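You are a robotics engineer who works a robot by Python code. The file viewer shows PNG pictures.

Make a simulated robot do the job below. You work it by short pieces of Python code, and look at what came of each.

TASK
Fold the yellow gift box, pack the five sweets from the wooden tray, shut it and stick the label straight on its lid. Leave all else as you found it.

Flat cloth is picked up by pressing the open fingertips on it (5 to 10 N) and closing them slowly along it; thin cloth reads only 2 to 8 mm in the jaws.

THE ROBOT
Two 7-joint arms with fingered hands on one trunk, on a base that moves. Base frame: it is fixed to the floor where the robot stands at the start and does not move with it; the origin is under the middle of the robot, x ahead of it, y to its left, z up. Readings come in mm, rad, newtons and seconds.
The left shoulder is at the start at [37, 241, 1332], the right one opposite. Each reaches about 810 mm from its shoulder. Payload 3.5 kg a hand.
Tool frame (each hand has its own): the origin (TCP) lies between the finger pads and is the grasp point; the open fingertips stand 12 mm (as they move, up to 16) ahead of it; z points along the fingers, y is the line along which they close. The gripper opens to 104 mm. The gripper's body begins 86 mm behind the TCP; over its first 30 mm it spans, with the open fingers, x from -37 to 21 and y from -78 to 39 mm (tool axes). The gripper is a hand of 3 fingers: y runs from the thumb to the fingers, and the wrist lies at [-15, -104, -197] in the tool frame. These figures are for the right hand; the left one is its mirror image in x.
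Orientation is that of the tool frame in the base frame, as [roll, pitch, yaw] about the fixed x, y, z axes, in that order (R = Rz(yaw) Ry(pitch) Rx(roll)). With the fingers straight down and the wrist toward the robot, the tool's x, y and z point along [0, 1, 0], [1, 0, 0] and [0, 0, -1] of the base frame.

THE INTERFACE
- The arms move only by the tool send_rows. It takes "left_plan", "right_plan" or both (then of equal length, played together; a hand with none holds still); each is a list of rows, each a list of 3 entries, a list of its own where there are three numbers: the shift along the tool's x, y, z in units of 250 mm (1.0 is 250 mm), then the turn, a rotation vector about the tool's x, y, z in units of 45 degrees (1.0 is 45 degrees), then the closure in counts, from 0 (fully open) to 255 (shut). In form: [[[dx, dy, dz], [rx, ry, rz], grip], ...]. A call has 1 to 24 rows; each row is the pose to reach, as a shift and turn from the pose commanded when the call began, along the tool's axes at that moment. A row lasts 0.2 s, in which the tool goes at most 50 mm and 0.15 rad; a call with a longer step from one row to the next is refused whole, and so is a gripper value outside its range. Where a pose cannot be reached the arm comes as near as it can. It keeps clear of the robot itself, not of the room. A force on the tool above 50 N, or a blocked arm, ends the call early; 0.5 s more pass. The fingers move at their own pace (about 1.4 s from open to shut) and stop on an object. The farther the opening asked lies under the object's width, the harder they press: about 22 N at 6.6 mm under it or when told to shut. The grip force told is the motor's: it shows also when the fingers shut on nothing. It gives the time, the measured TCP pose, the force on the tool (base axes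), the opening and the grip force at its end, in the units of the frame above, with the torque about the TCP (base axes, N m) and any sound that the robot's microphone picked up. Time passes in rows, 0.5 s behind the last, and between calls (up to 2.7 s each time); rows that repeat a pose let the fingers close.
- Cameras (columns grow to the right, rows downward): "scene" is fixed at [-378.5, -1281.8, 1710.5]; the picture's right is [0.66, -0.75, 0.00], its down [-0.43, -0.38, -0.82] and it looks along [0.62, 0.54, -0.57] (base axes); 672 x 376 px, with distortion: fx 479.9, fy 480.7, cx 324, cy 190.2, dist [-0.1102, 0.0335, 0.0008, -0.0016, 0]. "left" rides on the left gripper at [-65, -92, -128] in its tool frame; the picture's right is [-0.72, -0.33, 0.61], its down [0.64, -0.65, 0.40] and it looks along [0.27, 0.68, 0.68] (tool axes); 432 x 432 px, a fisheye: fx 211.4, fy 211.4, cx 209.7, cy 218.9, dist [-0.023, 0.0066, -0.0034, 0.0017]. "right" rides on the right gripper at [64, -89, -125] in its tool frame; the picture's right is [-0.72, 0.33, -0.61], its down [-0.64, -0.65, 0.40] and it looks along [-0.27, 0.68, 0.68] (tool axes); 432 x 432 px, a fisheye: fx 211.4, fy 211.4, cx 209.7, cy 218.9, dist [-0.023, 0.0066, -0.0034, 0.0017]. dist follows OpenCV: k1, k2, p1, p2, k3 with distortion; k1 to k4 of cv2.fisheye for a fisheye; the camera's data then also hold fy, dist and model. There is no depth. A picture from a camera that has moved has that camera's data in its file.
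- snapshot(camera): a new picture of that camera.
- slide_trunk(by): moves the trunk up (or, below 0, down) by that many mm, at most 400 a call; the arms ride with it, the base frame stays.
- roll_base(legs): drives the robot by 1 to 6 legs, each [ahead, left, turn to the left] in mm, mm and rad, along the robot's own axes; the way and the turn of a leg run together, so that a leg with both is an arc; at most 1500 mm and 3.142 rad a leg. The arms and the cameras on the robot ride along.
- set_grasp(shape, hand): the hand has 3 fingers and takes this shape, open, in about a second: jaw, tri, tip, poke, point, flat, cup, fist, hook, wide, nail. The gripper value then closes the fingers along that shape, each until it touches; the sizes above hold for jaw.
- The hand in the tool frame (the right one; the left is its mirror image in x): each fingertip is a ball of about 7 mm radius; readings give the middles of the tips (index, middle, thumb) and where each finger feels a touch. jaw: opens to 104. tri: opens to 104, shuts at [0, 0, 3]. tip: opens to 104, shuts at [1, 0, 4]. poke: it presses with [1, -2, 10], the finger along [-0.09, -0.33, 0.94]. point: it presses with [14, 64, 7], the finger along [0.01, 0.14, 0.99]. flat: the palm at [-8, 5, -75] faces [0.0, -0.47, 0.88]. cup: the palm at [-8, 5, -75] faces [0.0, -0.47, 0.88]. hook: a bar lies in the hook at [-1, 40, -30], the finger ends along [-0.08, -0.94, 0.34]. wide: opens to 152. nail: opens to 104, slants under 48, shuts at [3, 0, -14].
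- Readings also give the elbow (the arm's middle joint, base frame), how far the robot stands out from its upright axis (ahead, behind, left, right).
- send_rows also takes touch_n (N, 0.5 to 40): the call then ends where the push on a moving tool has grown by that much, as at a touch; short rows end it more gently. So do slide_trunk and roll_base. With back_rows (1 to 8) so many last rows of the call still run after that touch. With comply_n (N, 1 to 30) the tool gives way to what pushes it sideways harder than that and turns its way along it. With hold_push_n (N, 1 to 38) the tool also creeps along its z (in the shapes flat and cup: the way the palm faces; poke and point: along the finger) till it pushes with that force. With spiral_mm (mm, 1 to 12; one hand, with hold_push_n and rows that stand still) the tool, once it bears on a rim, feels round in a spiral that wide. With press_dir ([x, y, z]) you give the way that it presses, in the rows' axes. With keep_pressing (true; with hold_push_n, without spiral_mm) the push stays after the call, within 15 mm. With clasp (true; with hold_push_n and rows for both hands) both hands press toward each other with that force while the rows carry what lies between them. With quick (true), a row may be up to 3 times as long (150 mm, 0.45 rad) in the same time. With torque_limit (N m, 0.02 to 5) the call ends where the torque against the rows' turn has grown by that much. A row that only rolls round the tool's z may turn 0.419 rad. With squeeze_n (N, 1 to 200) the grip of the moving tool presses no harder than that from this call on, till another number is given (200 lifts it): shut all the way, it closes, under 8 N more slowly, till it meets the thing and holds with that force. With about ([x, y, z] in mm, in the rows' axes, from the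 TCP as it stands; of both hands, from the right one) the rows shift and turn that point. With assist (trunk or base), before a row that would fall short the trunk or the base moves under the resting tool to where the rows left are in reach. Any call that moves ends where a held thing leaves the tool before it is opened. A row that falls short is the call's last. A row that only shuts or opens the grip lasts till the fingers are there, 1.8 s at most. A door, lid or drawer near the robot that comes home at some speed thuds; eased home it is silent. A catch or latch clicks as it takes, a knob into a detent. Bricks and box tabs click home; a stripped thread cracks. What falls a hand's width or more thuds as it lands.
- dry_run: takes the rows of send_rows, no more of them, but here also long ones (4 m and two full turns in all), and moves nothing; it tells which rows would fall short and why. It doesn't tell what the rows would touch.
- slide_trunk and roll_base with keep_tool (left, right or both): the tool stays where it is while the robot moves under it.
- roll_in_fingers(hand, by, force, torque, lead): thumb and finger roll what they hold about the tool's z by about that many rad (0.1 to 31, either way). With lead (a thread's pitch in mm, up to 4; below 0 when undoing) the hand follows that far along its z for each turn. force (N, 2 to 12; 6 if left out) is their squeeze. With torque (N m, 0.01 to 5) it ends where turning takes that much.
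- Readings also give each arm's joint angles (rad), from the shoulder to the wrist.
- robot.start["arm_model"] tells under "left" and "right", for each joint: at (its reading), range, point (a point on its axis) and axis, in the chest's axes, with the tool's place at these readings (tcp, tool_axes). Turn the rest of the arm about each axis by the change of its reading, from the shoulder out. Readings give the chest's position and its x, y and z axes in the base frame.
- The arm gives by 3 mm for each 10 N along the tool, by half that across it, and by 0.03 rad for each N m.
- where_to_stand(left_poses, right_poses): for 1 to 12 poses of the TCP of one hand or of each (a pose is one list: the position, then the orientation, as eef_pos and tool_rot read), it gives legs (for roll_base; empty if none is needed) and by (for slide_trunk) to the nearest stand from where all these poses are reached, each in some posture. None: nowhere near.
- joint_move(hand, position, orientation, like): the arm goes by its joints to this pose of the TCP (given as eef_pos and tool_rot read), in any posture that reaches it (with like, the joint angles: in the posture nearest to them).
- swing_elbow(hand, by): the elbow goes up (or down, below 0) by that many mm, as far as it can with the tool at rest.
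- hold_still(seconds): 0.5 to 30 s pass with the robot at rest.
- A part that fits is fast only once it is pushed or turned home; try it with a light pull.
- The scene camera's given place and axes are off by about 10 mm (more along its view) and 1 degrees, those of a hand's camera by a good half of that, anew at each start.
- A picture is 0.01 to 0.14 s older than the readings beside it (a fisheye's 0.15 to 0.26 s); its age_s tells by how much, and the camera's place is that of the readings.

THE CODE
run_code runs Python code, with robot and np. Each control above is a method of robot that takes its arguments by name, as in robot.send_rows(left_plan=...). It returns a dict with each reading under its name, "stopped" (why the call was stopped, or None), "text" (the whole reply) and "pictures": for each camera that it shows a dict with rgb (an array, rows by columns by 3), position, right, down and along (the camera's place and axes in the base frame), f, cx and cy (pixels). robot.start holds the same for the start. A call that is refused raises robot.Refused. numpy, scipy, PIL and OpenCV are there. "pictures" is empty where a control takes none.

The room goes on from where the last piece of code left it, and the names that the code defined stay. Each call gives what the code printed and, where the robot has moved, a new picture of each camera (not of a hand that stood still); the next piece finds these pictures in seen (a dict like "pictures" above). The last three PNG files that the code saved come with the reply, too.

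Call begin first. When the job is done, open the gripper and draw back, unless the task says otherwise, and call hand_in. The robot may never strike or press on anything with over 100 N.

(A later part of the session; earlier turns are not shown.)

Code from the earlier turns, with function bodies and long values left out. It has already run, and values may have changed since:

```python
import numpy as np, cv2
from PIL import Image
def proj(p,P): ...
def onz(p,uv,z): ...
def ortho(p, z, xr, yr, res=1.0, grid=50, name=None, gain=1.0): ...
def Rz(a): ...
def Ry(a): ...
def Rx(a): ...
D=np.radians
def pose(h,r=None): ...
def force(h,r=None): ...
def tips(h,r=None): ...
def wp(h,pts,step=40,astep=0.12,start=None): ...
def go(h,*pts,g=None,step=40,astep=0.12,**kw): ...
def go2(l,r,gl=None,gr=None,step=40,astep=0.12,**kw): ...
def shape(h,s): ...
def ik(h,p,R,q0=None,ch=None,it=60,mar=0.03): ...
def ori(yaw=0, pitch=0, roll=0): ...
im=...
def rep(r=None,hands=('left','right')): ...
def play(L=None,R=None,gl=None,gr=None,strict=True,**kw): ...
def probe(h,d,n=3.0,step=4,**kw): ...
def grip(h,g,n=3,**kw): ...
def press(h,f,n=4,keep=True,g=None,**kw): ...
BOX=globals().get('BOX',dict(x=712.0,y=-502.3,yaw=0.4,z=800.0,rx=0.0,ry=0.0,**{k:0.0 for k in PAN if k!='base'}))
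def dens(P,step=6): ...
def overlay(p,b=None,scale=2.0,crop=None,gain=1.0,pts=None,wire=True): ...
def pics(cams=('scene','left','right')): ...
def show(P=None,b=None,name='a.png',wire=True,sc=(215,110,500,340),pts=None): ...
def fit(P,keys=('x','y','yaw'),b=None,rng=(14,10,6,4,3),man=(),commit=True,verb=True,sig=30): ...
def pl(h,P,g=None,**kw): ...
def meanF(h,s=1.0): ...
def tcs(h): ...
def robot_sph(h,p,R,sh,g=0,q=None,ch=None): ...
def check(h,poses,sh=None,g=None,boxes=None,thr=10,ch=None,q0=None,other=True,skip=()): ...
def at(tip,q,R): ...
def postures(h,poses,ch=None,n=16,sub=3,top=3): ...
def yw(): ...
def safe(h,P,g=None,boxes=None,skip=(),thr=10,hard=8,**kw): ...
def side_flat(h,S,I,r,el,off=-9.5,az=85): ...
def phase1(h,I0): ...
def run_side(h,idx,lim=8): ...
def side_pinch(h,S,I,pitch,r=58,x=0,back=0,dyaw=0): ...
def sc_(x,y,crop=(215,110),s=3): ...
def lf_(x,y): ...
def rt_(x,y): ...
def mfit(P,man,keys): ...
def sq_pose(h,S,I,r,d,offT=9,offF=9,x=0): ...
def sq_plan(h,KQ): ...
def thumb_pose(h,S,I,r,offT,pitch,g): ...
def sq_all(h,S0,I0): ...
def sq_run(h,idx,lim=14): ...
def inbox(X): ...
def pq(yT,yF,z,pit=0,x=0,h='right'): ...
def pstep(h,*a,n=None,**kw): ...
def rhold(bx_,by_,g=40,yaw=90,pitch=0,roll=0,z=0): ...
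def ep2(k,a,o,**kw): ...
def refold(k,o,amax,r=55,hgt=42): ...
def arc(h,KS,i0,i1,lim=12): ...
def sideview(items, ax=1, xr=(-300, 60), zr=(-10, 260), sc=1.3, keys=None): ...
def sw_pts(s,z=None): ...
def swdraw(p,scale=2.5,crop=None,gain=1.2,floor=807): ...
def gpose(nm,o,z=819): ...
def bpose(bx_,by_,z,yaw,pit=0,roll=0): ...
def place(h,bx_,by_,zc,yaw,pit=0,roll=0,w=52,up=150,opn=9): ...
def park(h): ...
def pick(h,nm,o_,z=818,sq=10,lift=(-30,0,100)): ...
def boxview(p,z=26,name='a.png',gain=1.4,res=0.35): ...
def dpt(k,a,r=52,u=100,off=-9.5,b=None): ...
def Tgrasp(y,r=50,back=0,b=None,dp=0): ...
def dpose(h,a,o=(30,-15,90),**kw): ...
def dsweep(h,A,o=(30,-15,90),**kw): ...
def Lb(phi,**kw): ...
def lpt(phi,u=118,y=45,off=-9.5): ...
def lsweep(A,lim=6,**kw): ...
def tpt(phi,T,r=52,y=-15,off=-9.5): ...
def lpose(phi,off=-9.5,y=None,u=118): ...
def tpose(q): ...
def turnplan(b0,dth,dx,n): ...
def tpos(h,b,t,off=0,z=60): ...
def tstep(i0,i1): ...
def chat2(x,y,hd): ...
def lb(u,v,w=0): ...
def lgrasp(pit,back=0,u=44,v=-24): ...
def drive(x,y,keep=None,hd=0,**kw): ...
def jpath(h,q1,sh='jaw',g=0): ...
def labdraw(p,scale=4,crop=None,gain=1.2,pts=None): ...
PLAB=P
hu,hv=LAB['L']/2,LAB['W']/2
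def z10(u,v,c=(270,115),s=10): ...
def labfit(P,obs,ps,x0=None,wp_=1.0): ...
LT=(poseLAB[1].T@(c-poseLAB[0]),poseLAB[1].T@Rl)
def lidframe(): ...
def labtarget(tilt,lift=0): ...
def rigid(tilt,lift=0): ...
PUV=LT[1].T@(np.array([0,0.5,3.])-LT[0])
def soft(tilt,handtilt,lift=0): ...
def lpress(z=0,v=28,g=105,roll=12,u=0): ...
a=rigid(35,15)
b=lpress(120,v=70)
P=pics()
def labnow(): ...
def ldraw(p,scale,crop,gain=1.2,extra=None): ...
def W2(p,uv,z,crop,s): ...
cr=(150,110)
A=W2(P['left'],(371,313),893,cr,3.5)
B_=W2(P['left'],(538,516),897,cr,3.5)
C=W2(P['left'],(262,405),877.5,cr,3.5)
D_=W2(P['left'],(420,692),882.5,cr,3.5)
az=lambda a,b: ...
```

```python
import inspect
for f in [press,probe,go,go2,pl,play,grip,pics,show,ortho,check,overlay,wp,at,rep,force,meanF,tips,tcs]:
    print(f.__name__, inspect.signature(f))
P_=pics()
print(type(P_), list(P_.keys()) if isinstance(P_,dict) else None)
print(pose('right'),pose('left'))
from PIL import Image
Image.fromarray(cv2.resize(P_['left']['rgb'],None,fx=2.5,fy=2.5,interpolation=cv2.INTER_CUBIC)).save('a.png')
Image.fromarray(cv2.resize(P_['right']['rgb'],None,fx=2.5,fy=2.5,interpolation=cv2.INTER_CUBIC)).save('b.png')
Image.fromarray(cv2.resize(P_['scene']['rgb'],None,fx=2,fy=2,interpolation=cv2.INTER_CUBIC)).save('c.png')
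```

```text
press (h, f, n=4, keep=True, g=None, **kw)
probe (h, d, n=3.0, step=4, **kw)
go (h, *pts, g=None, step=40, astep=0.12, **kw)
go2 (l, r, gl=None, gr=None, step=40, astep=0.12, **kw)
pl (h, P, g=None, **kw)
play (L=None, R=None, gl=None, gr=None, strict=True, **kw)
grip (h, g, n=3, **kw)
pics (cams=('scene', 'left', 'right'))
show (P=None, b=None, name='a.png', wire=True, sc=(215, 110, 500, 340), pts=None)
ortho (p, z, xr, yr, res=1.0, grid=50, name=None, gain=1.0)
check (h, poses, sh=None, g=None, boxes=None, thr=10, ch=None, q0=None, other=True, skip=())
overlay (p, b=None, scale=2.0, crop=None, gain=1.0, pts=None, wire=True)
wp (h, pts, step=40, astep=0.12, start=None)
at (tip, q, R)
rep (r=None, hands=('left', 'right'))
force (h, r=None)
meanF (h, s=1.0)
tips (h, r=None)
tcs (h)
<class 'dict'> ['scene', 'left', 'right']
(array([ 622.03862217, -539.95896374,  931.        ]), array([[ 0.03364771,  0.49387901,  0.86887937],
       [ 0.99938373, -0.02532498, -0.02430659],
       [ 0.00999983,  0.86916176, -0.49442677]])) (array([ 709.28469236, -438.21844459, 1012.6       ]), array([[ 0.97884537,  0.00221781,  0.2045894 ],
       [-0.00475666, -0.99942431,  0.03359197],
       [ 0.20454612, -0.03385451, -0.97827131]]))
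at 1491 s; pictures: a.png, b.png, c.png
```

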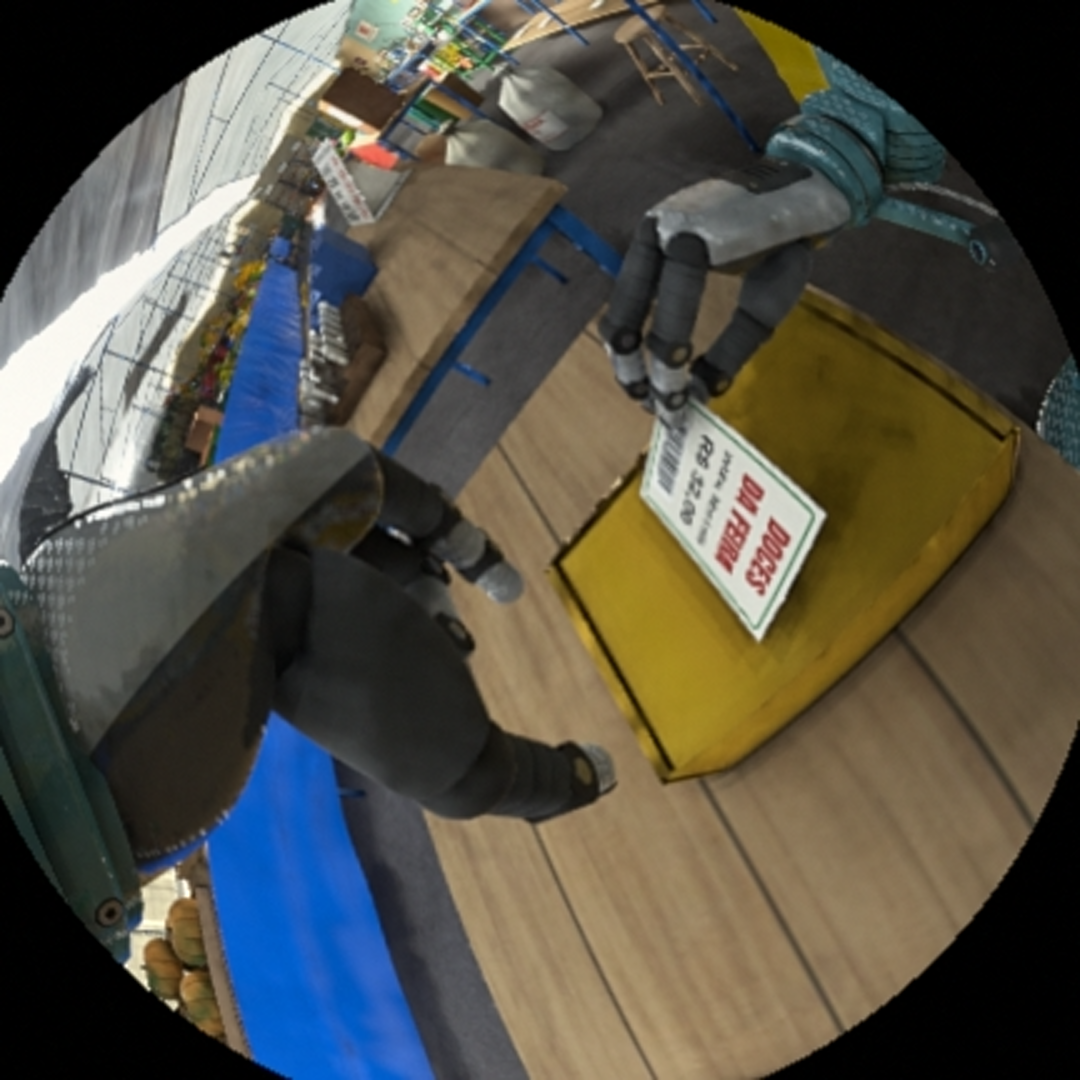

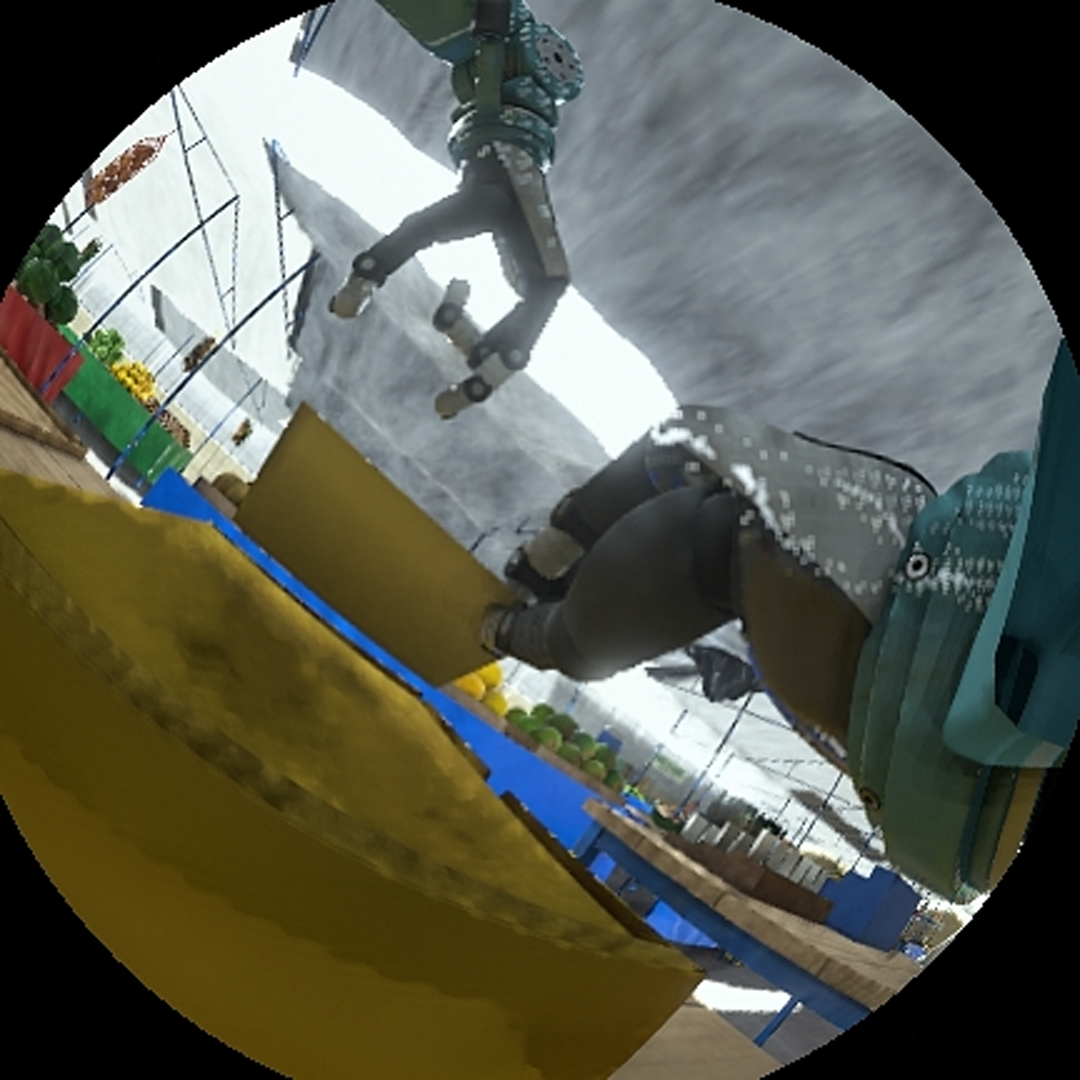

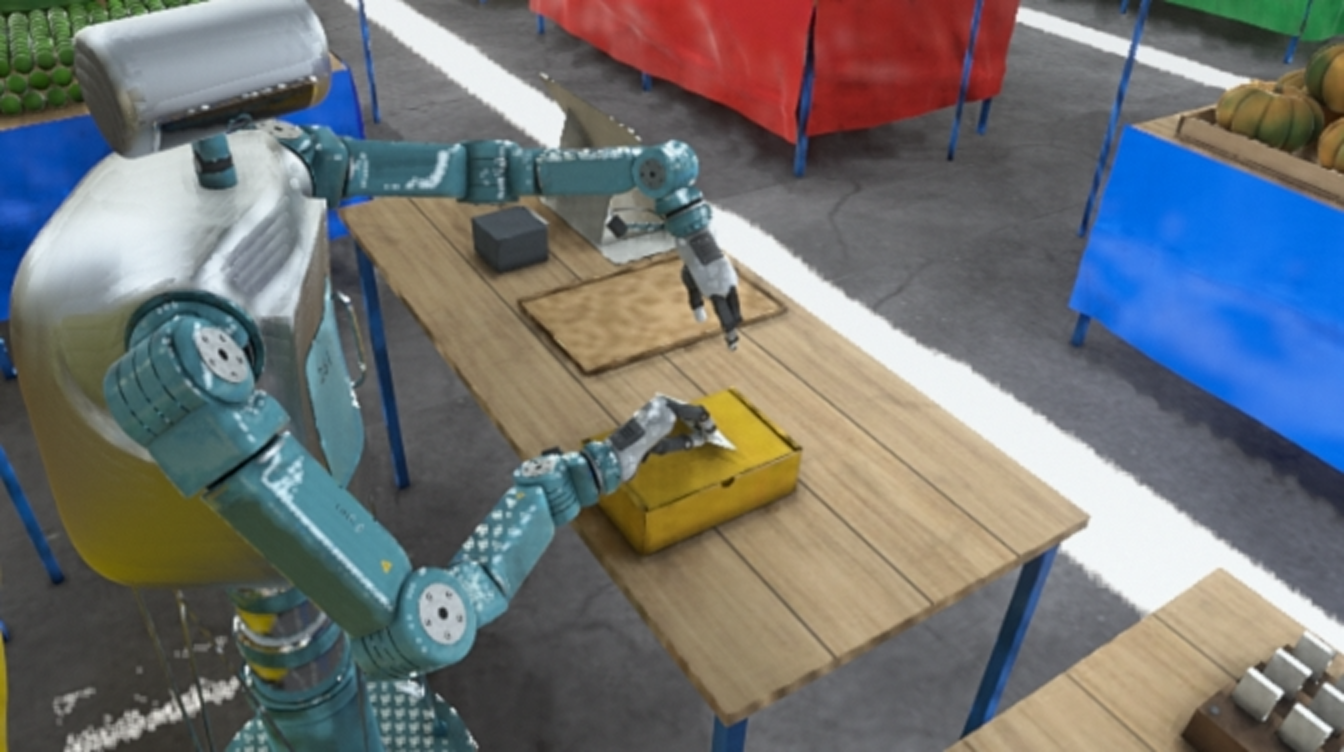

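```python
BOX0=dict(BOX)
BOX['yaw']=-91.2; BOX['x']=639.0
print(rigid(35,3)); print(soft(25,36)); print(soft(16,38))
P=wp('right',[rigid(35,3)],step=4,astep=0.02)
r=safe('right',P,touch_n=3)
print(r['stopped']); print(meanF('right'))
P_=pics(('left','right'))
im=ldraw(P_['left'],5,np.array([210,100,420,320]),1.2,labnow())
Image.fromarray(im).save('a.png')
```

```text
(array([ 621.56979677, -537.52254111,  918.70183798]), array([[ 0.05610865,  0.49459444,  0.86731088],
       [ 0.99838932, -0.03510387, -0.04457005],
       [ 0.00840187,  0.86841468, -0.49576744]]))
(array([ 616.09790346, -536.96903508,  906.13653791]), array([[ 0.0556417 ,  0.50968388,  0.85856062],
       [ 0.99842039, -0.03511363, -0.04386056],
       [ 0.00779216,  0.85964491, -0.51083256]]))
(array([ 612.69099928, -536.57433484,  896.87944353]), array([[ 0.0546762 ,  0.53939256,  0.84027744],
       [ 0.99848234, -0.03509598, -0.0424416 ],
       [ 0.00659768,  0.84132273, -0.54049286]]))
right n 4 ik worst 0.1mm 0.000 @0 q [ 0.66  0.33 -1.24  1.49 -1.26 -0.8   1.92] | 
None
[ 0.050581   -0.02532908 -0.11      ]
Traceback (most recent call last):
  File "code219", line 8, in <module>
    im=ldraw(P_['left'],5,np.array([210,100,420,320]),1.2,labnow())
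  File "code215", line 10, in ldraw
    im=overlay(p,None,scale,crop,gain,None,False); c0,Rb=lidframe()
ValueError: The truth value of an array with more than one element is ambiguous. Use a.any() or a.all()
at 1493 s; pictures: scene, right
```

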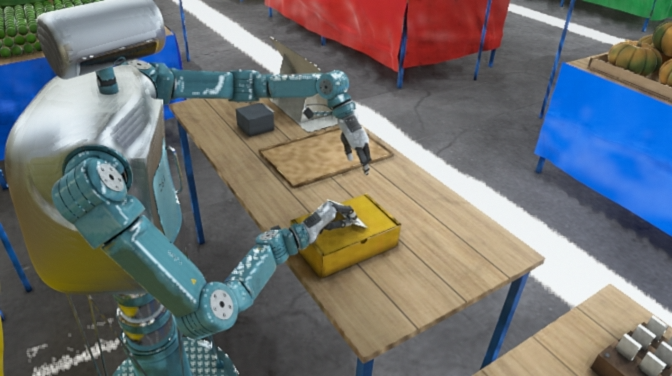

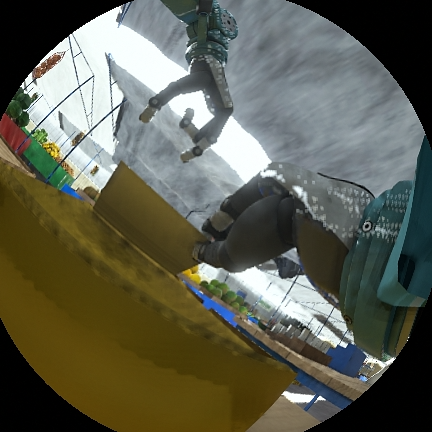

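```python
P_=pics(('left','right'))
im=ldraw(P_['left'],5,(210,100,420,320),1.2,labnow())
Image.fromarray(im).save('a.png')
ortho(P_['left'],882,(500,780),(-600,-400),res=0.3,grid=20,name='b.png',gain=1.2)
Image.fromarray(cv2.resize(P_['right']['rgb'][130:330,60:260],None,fx=5,fy=5,interpolation=cv2.INTER_CUBIC)).save('c.png')
```

```text
at 1493 s; pictures: a.png, b.png, c.png
```

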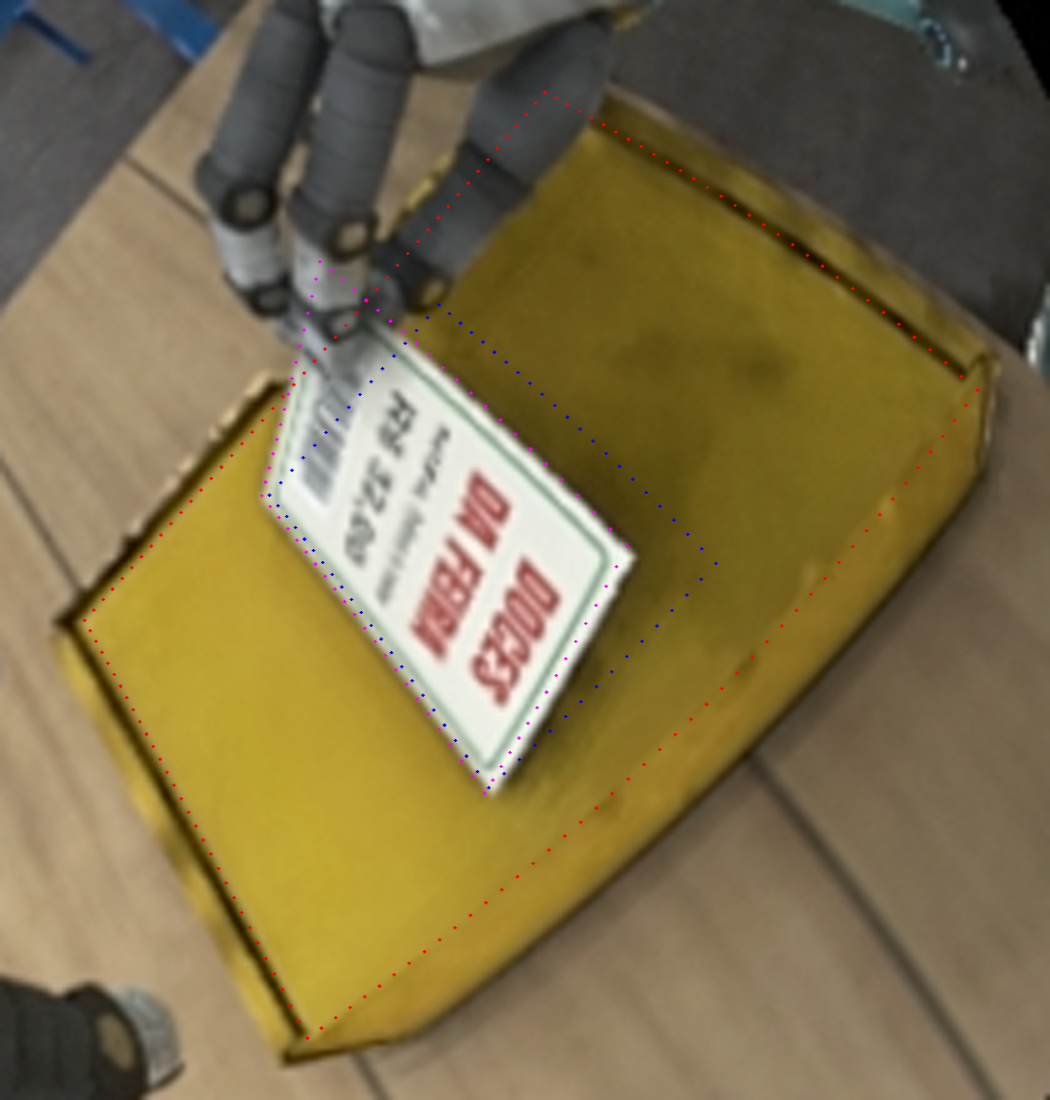

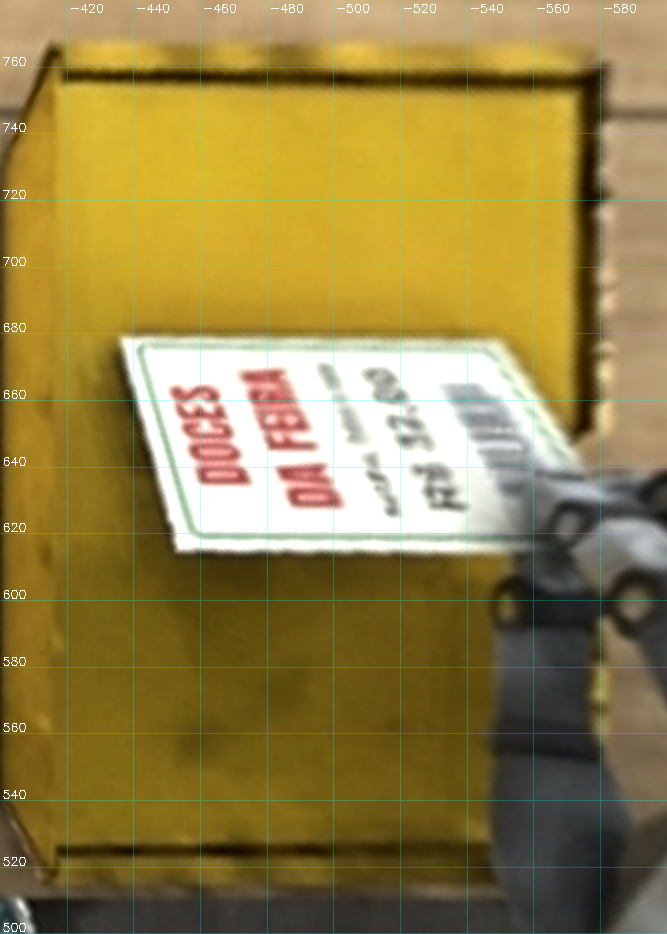

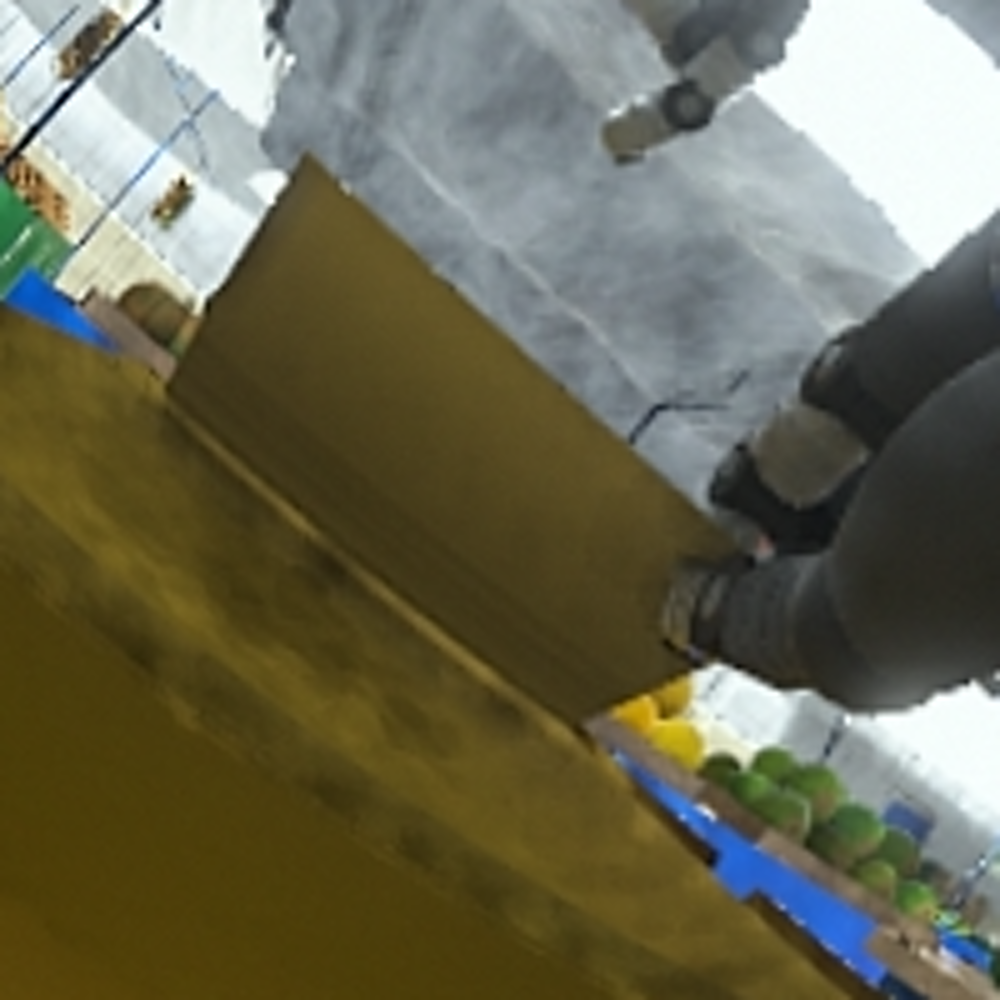

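```python
P=wp('right',[rigid(35,0),soft(30,35.5),soft(25,36)],step=2.5,astep=0.02)
r=safe('right',P,touch_n=5)
print(r['stopped']); print(meanF('right'), pose('right')[0])
def labview():
    global P_
    P_=pics(('left','right'))
    ortho(P_['left'],881,(500,780),(-600,-400),res=0.3,grid=20,name='b.png',gain=1.1)
    Image.fromarray(cv2.resize(P_['right']['rgb'][130:330,60:260],None,fx=5,fy=5,interpolation=cv2.INTER_CUBIC)).save('c.png')
labview()
Image.fromarray(ldraw(P_['left'],5,(210,100,420,320),1.2,labtarget(25))).save('a.png')
```

```text
right n 9 ik worst 0.0mm 0.000 @0 q [ 0.65  0.33 -1.25  1.48 -1.27 -0.8   1.93] | 
None
[-0.04449949 -0.37312169  0.4       ] [ 615.77893385 -537.29883178  906.5       ]
at 1496 s; pictures: scene, right, b.png, c.png, a.png
```

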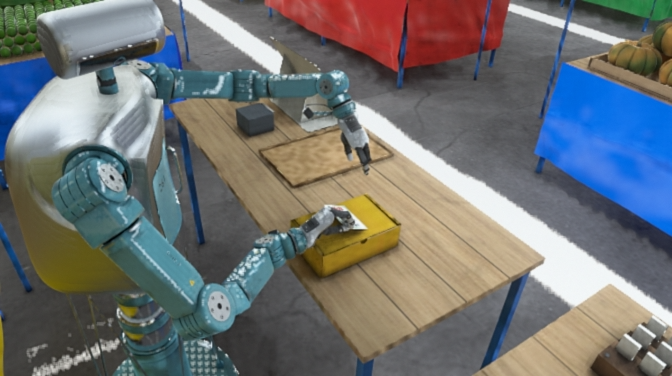

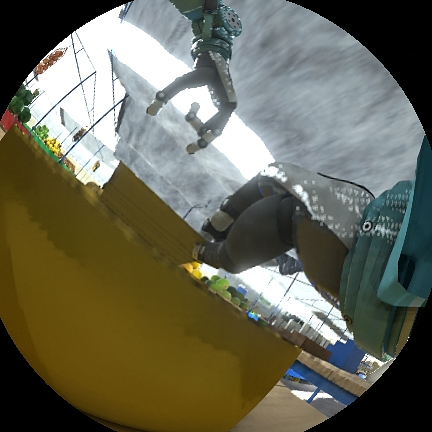

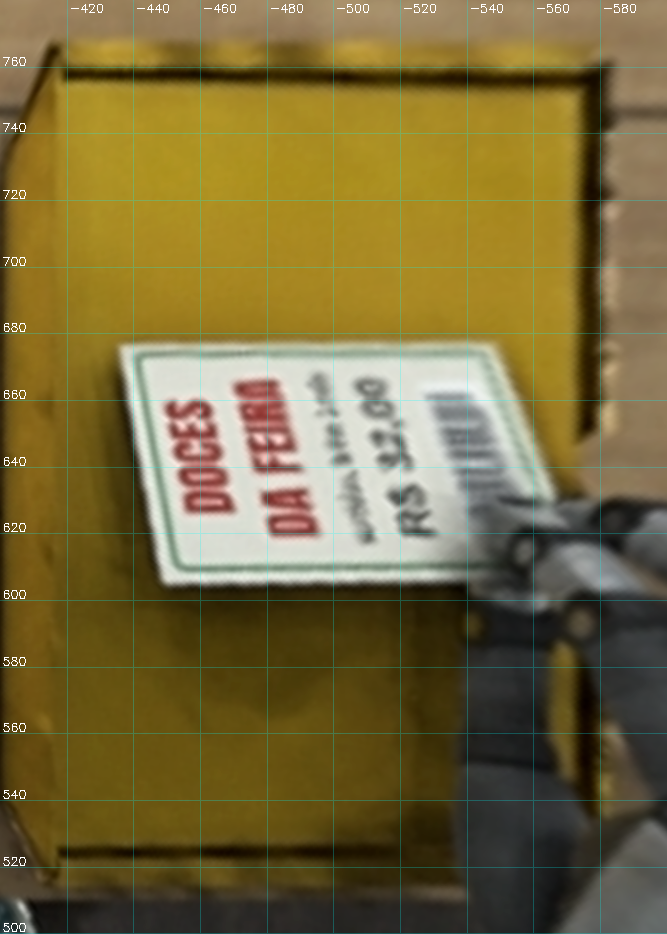

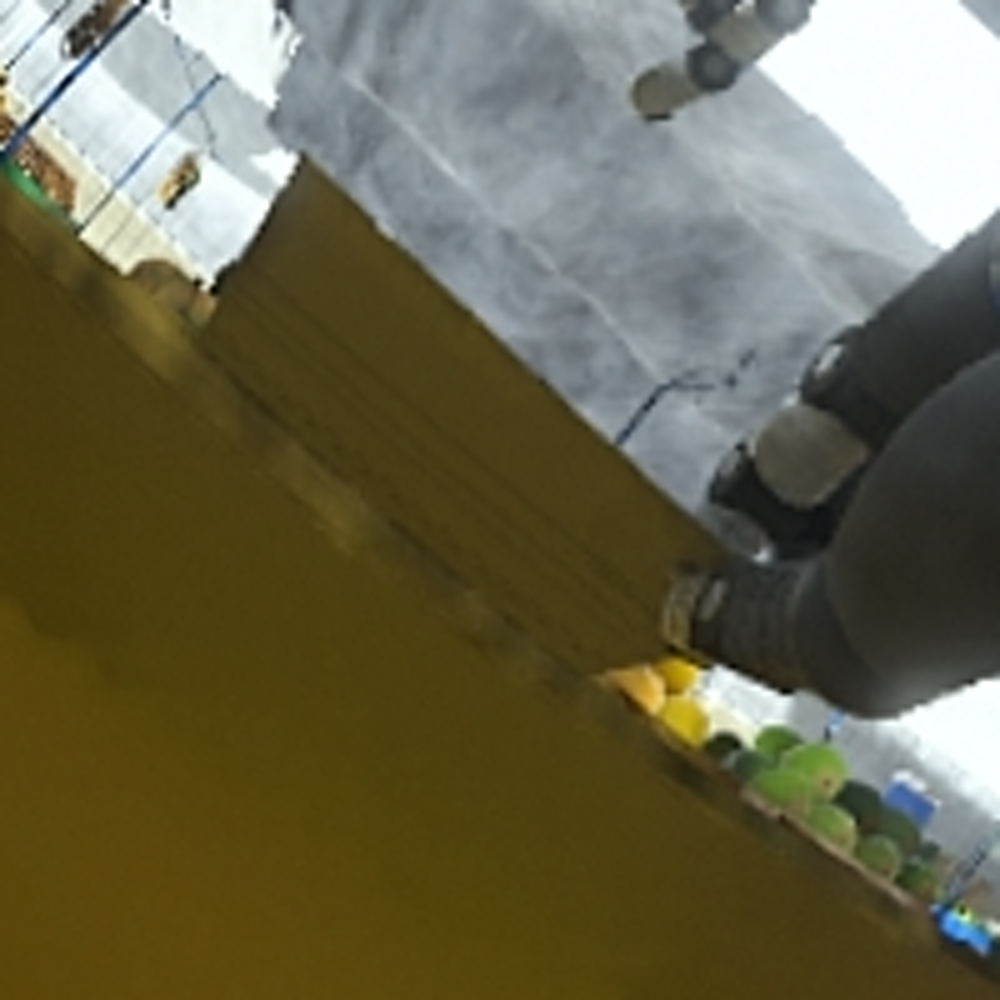

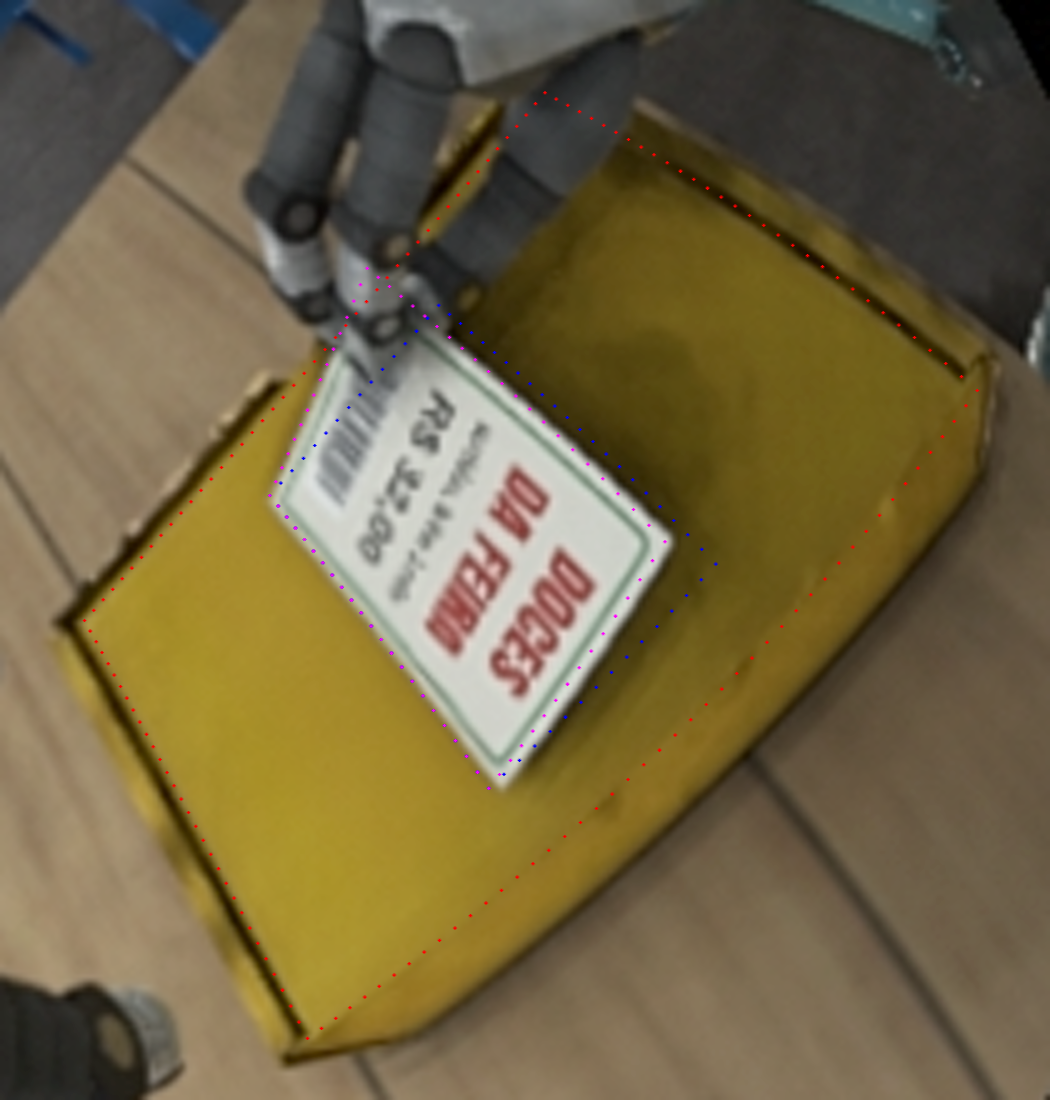

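```python
P=wp('right',[soft(21,37),soft(16,38)],step=2.0,astep=0.02)
r=safe('right',P,touch_n=4)
print(r['stopped']); print(meanF('right'), pose('right')[0], tips('right'))
labview()
Image.fromarray(ldraw(P_['left'],5,(210,100,420,320),1.2,labtarget(16))).save('a.png')
```

```text
right n 6 ik worst 0.0mm 0.000 @0 q [ 0.65  0.33 -1.26  1.49 -1.23 -0.79  1.9 ] | thumb-L 4@5
None
[-0.29109152 -0.26545382  0.93      ] [ 612.71212305 -536.31665485  895.9       ] [[ 618.19903769 -530.81768307  898.06681263]
 [ 617.81589864 -548.62693014  899.54123565]
 [ 610.60898848 -536.68889416  890.22652991]]
at 1499 s; pictures: scene, right, b.png, c.png, a.png
```

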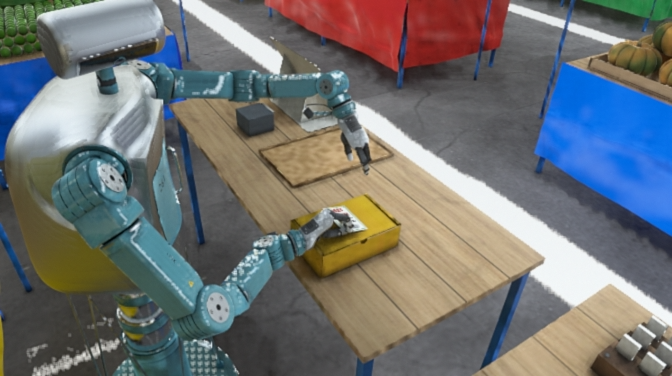

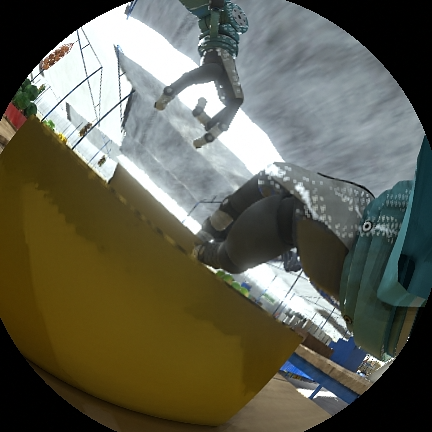

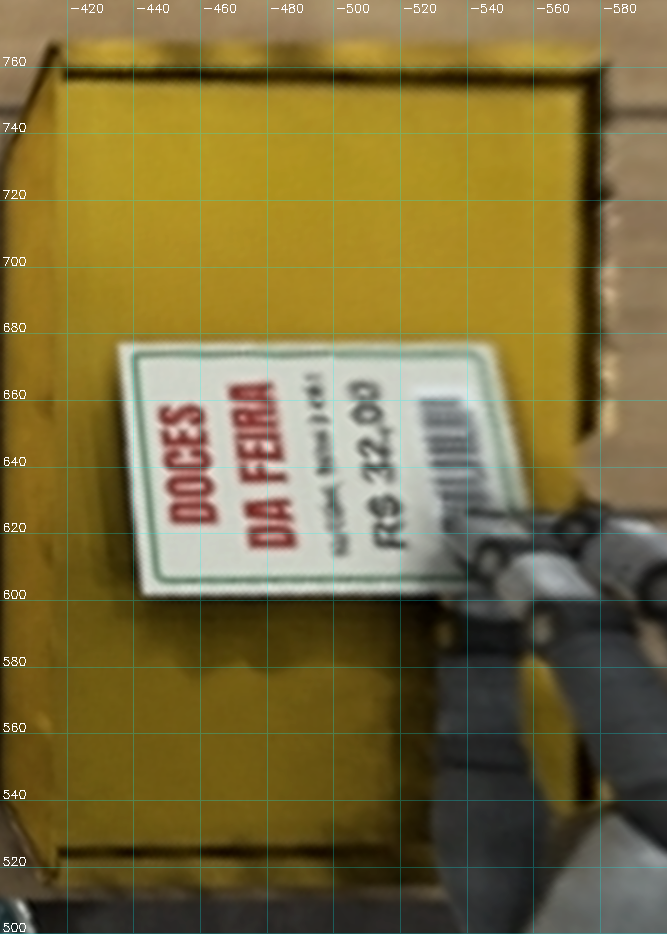

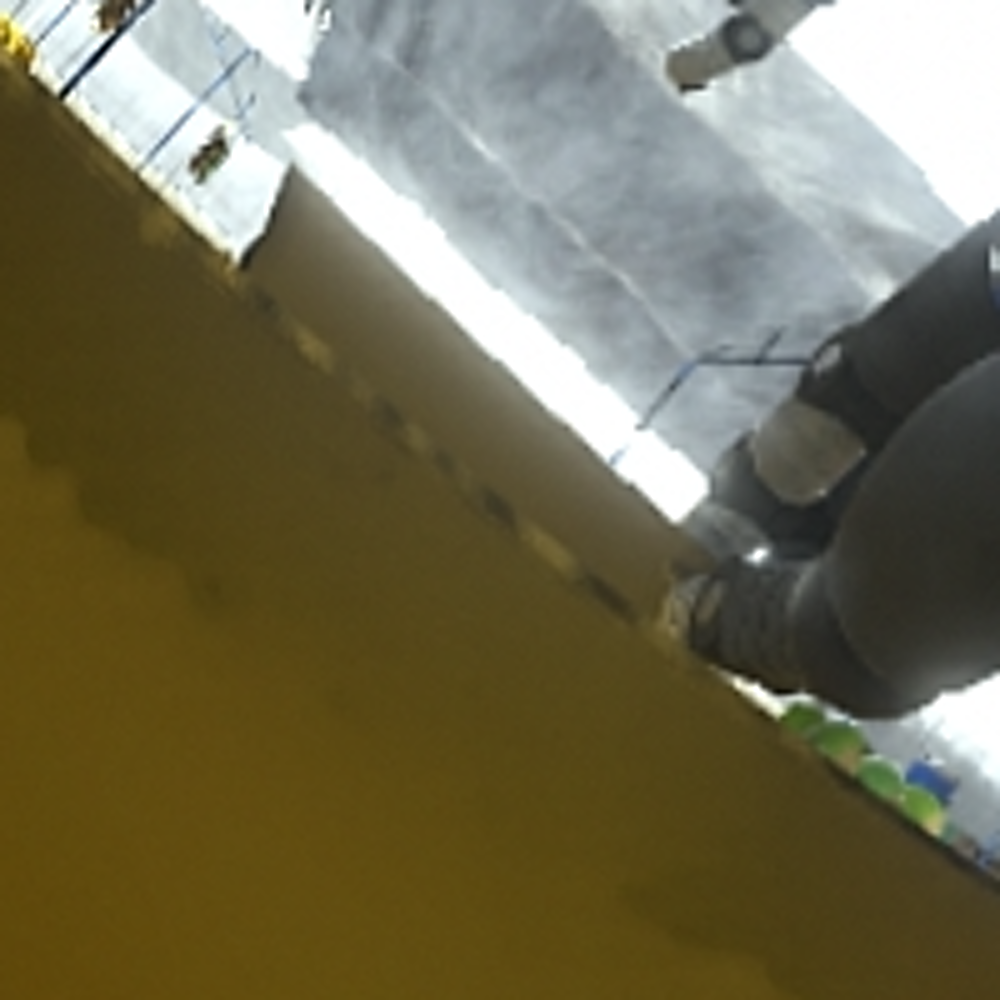

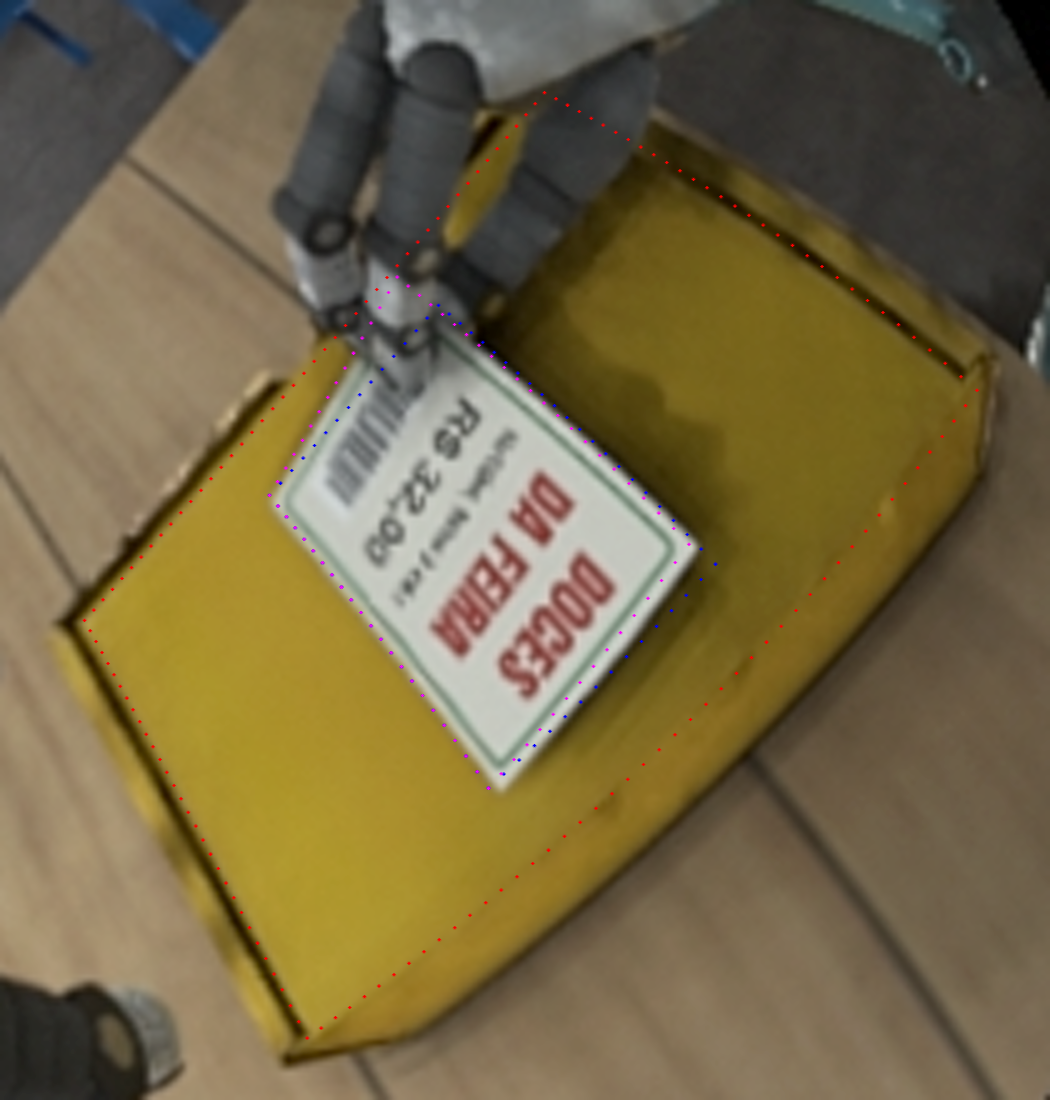

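```python
print(lpress(60), lpress(3))
check('left',wp('left',[lpress(60),lpress(3)]),g=105,thr=25)
P=wp('left',[lpress(60),lpress(15)],step=15)
r=safe('left',P,touch_n=3)
print(r['stopped'], meanF('left'), tips('left'))
P_=pics()
Image.fromarray(cv2.resize(P_['left']['rgb'],None,fx=2.5,fy=2.5,interpolation=cv2.INTER_CUBIC)).save('a.png')
Image.fromarray(cv2.resize(P_['scene']['rgb'][150:300,260:440],None,fx=6,fy=6,interpolation=cv2.INTER_CUBIC)).save('c.png')
```

```text
(array([ 668.13942689, -497.39948802,  951.18496244]), array([[ 0.97778112, -0.02092966,  0.208581  ],
       [-0.0277392 , -0.99917164,  0.0297752 ],
       [ 0.20778504, -0.0348995 , -0.97755174]])) (array([ 668.18108704, -495.41065298,  894.2196853 ]), array([[ 0.97778112, -0.02092966,  0.208581  ],
       [-0.0277392 , -0.99917164,  0.0297752 ],
       [ 0.20778504, -0.0348995 , -0.97755174]]))
left n 5 ik worst 0.0mm 0.000 @4 q [ 1.17  0.33 -1.16  1.18  1.18 -0.96 -0.58] | index-L 2@4, thumb-L 5@4, index-other 24@4
left n 11 ik worst 0.2mm 0.000 @0 q [ 1.19  0.34 -1.16  1.21  1.19 -0.98 -0.56] | 
None [-0.02838912  0.11702161  0.04      ] [[ 668.01383127 -530.62875507  897.31138895]
 [ 666.27426985 -492.41395567  950.43448217]
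 [ 668.72566829 -456.24096427  901.60206119]]
at 1506 s; pictures: scene, left, a.png, c.png
```

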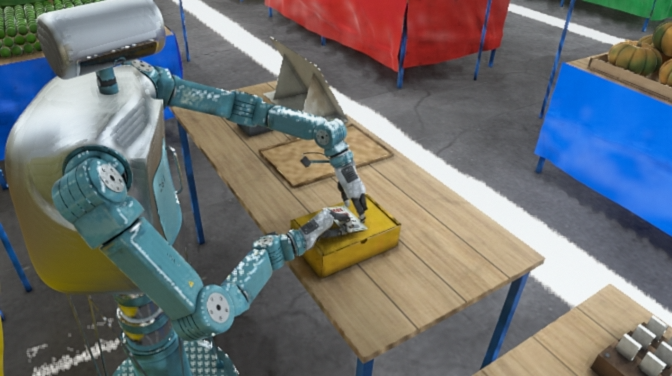

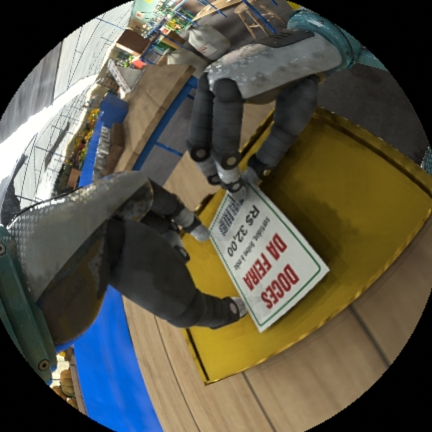

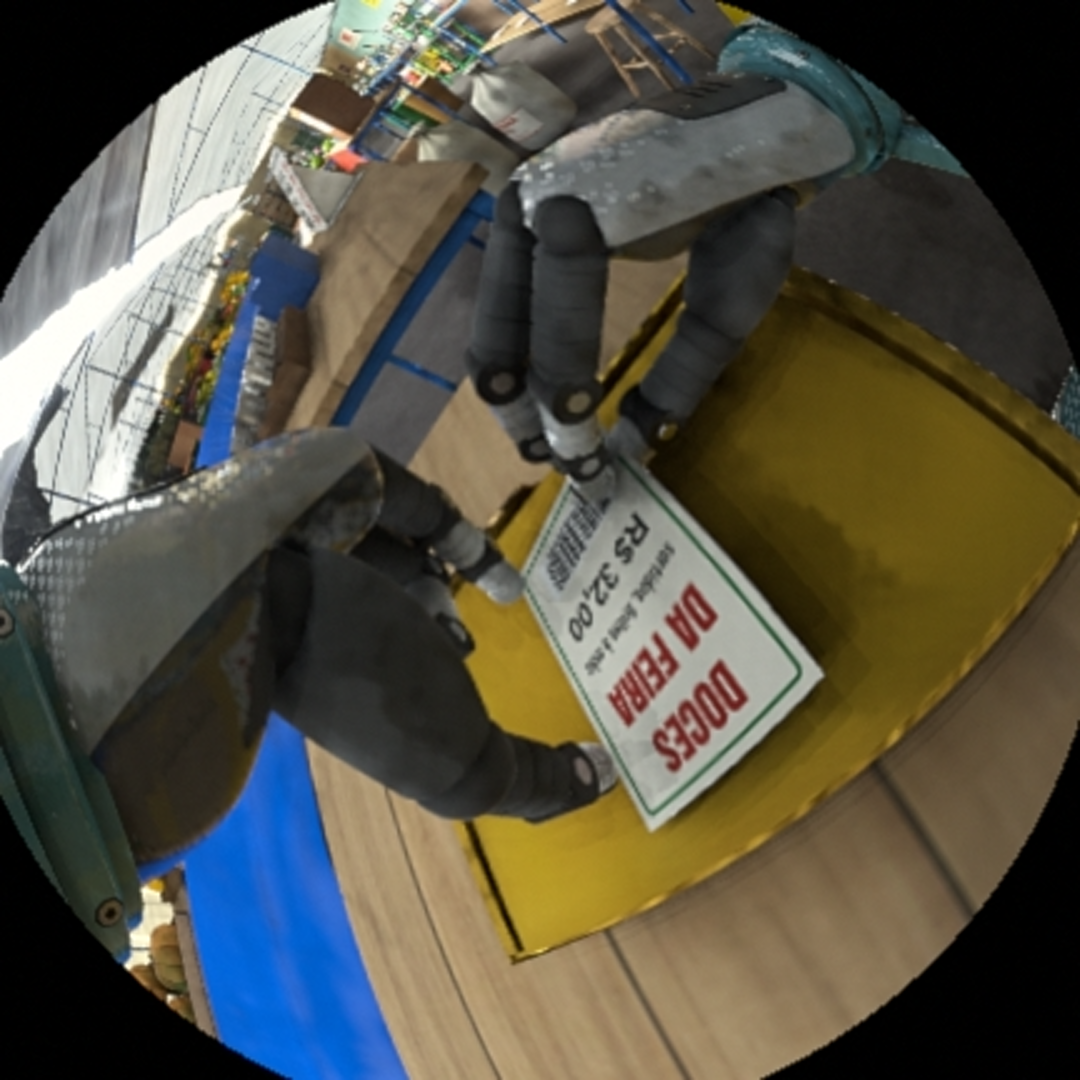

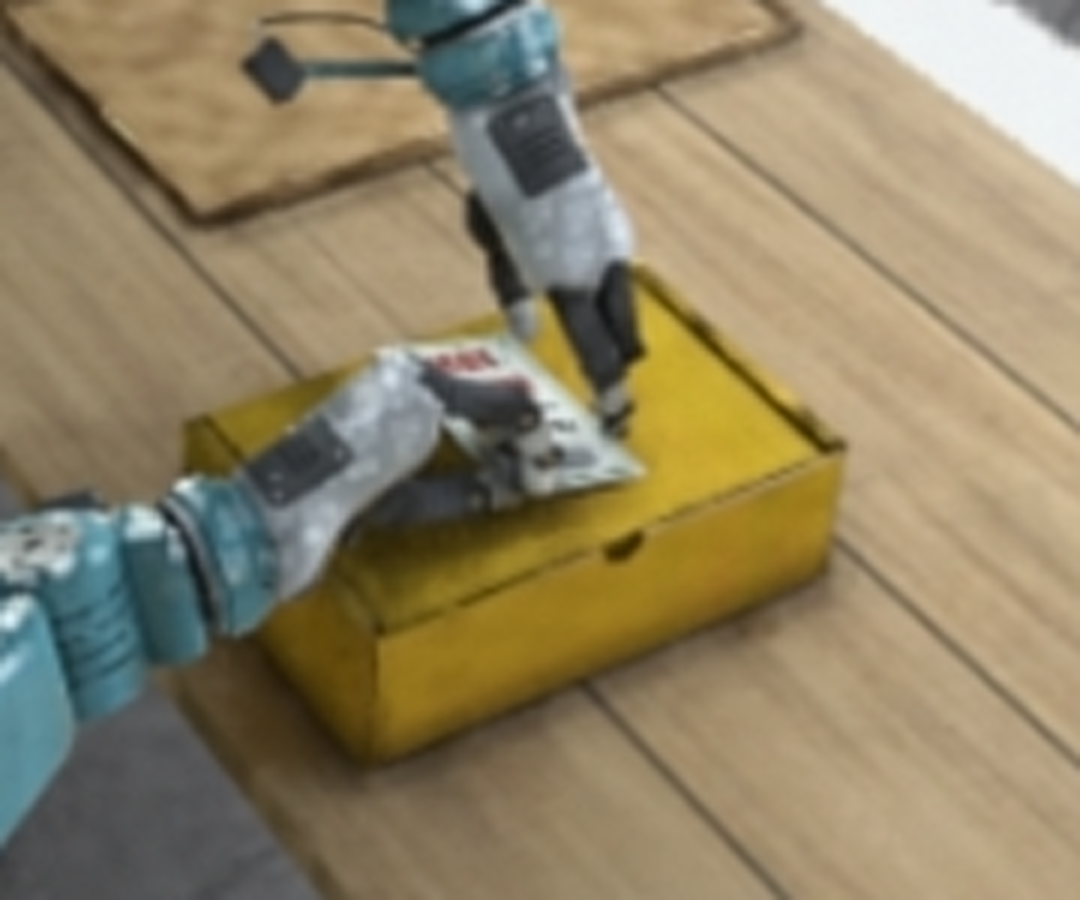

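```python
P=wp('left',[lpress(10,v=26),lpress(1,v=26)],step=1.5)
r=pl('left',P,touch_n=1.2)
print(r['stopped'], meanF('left'), meanF('right'), tips('left'), tcs('left'), tcs('right'))
P_=pics()
Image.fromarray(cv2.resize(P_['left']['rgb'],None,fx=2.5,fy=2.5,interpolation=cv2.INTER_CUBIC)).save('a.png')
ortho(P_['left'],881,(500,780),(-600,-400),res=0.3,grid=20,name='b.png',gain=1.1)
```

```text
stopped in row 8 (left hand): the force on the tool changed by as much as was asked; the commanded pose now lies on the row's line, as far along as the tool got [-0.02542552 -0.20869486  0.06      ] [-0.21533575 -0.49318406  1.12      ] [[ 667.77258249 -532.9589489   890.31607274]
 [ 667.46819844 -493.67866831  942.22509803]
 [ 669.09494835 -456.82220334  893.14756066]] [None, None, None] [array([-2.7, -0.4, -4.4]), array([-3.1, -0.2, -4.1]), array([3.2, 0.9, 4.2])]
at 1510 s; pictures: scene, left, a.png, b.png
```

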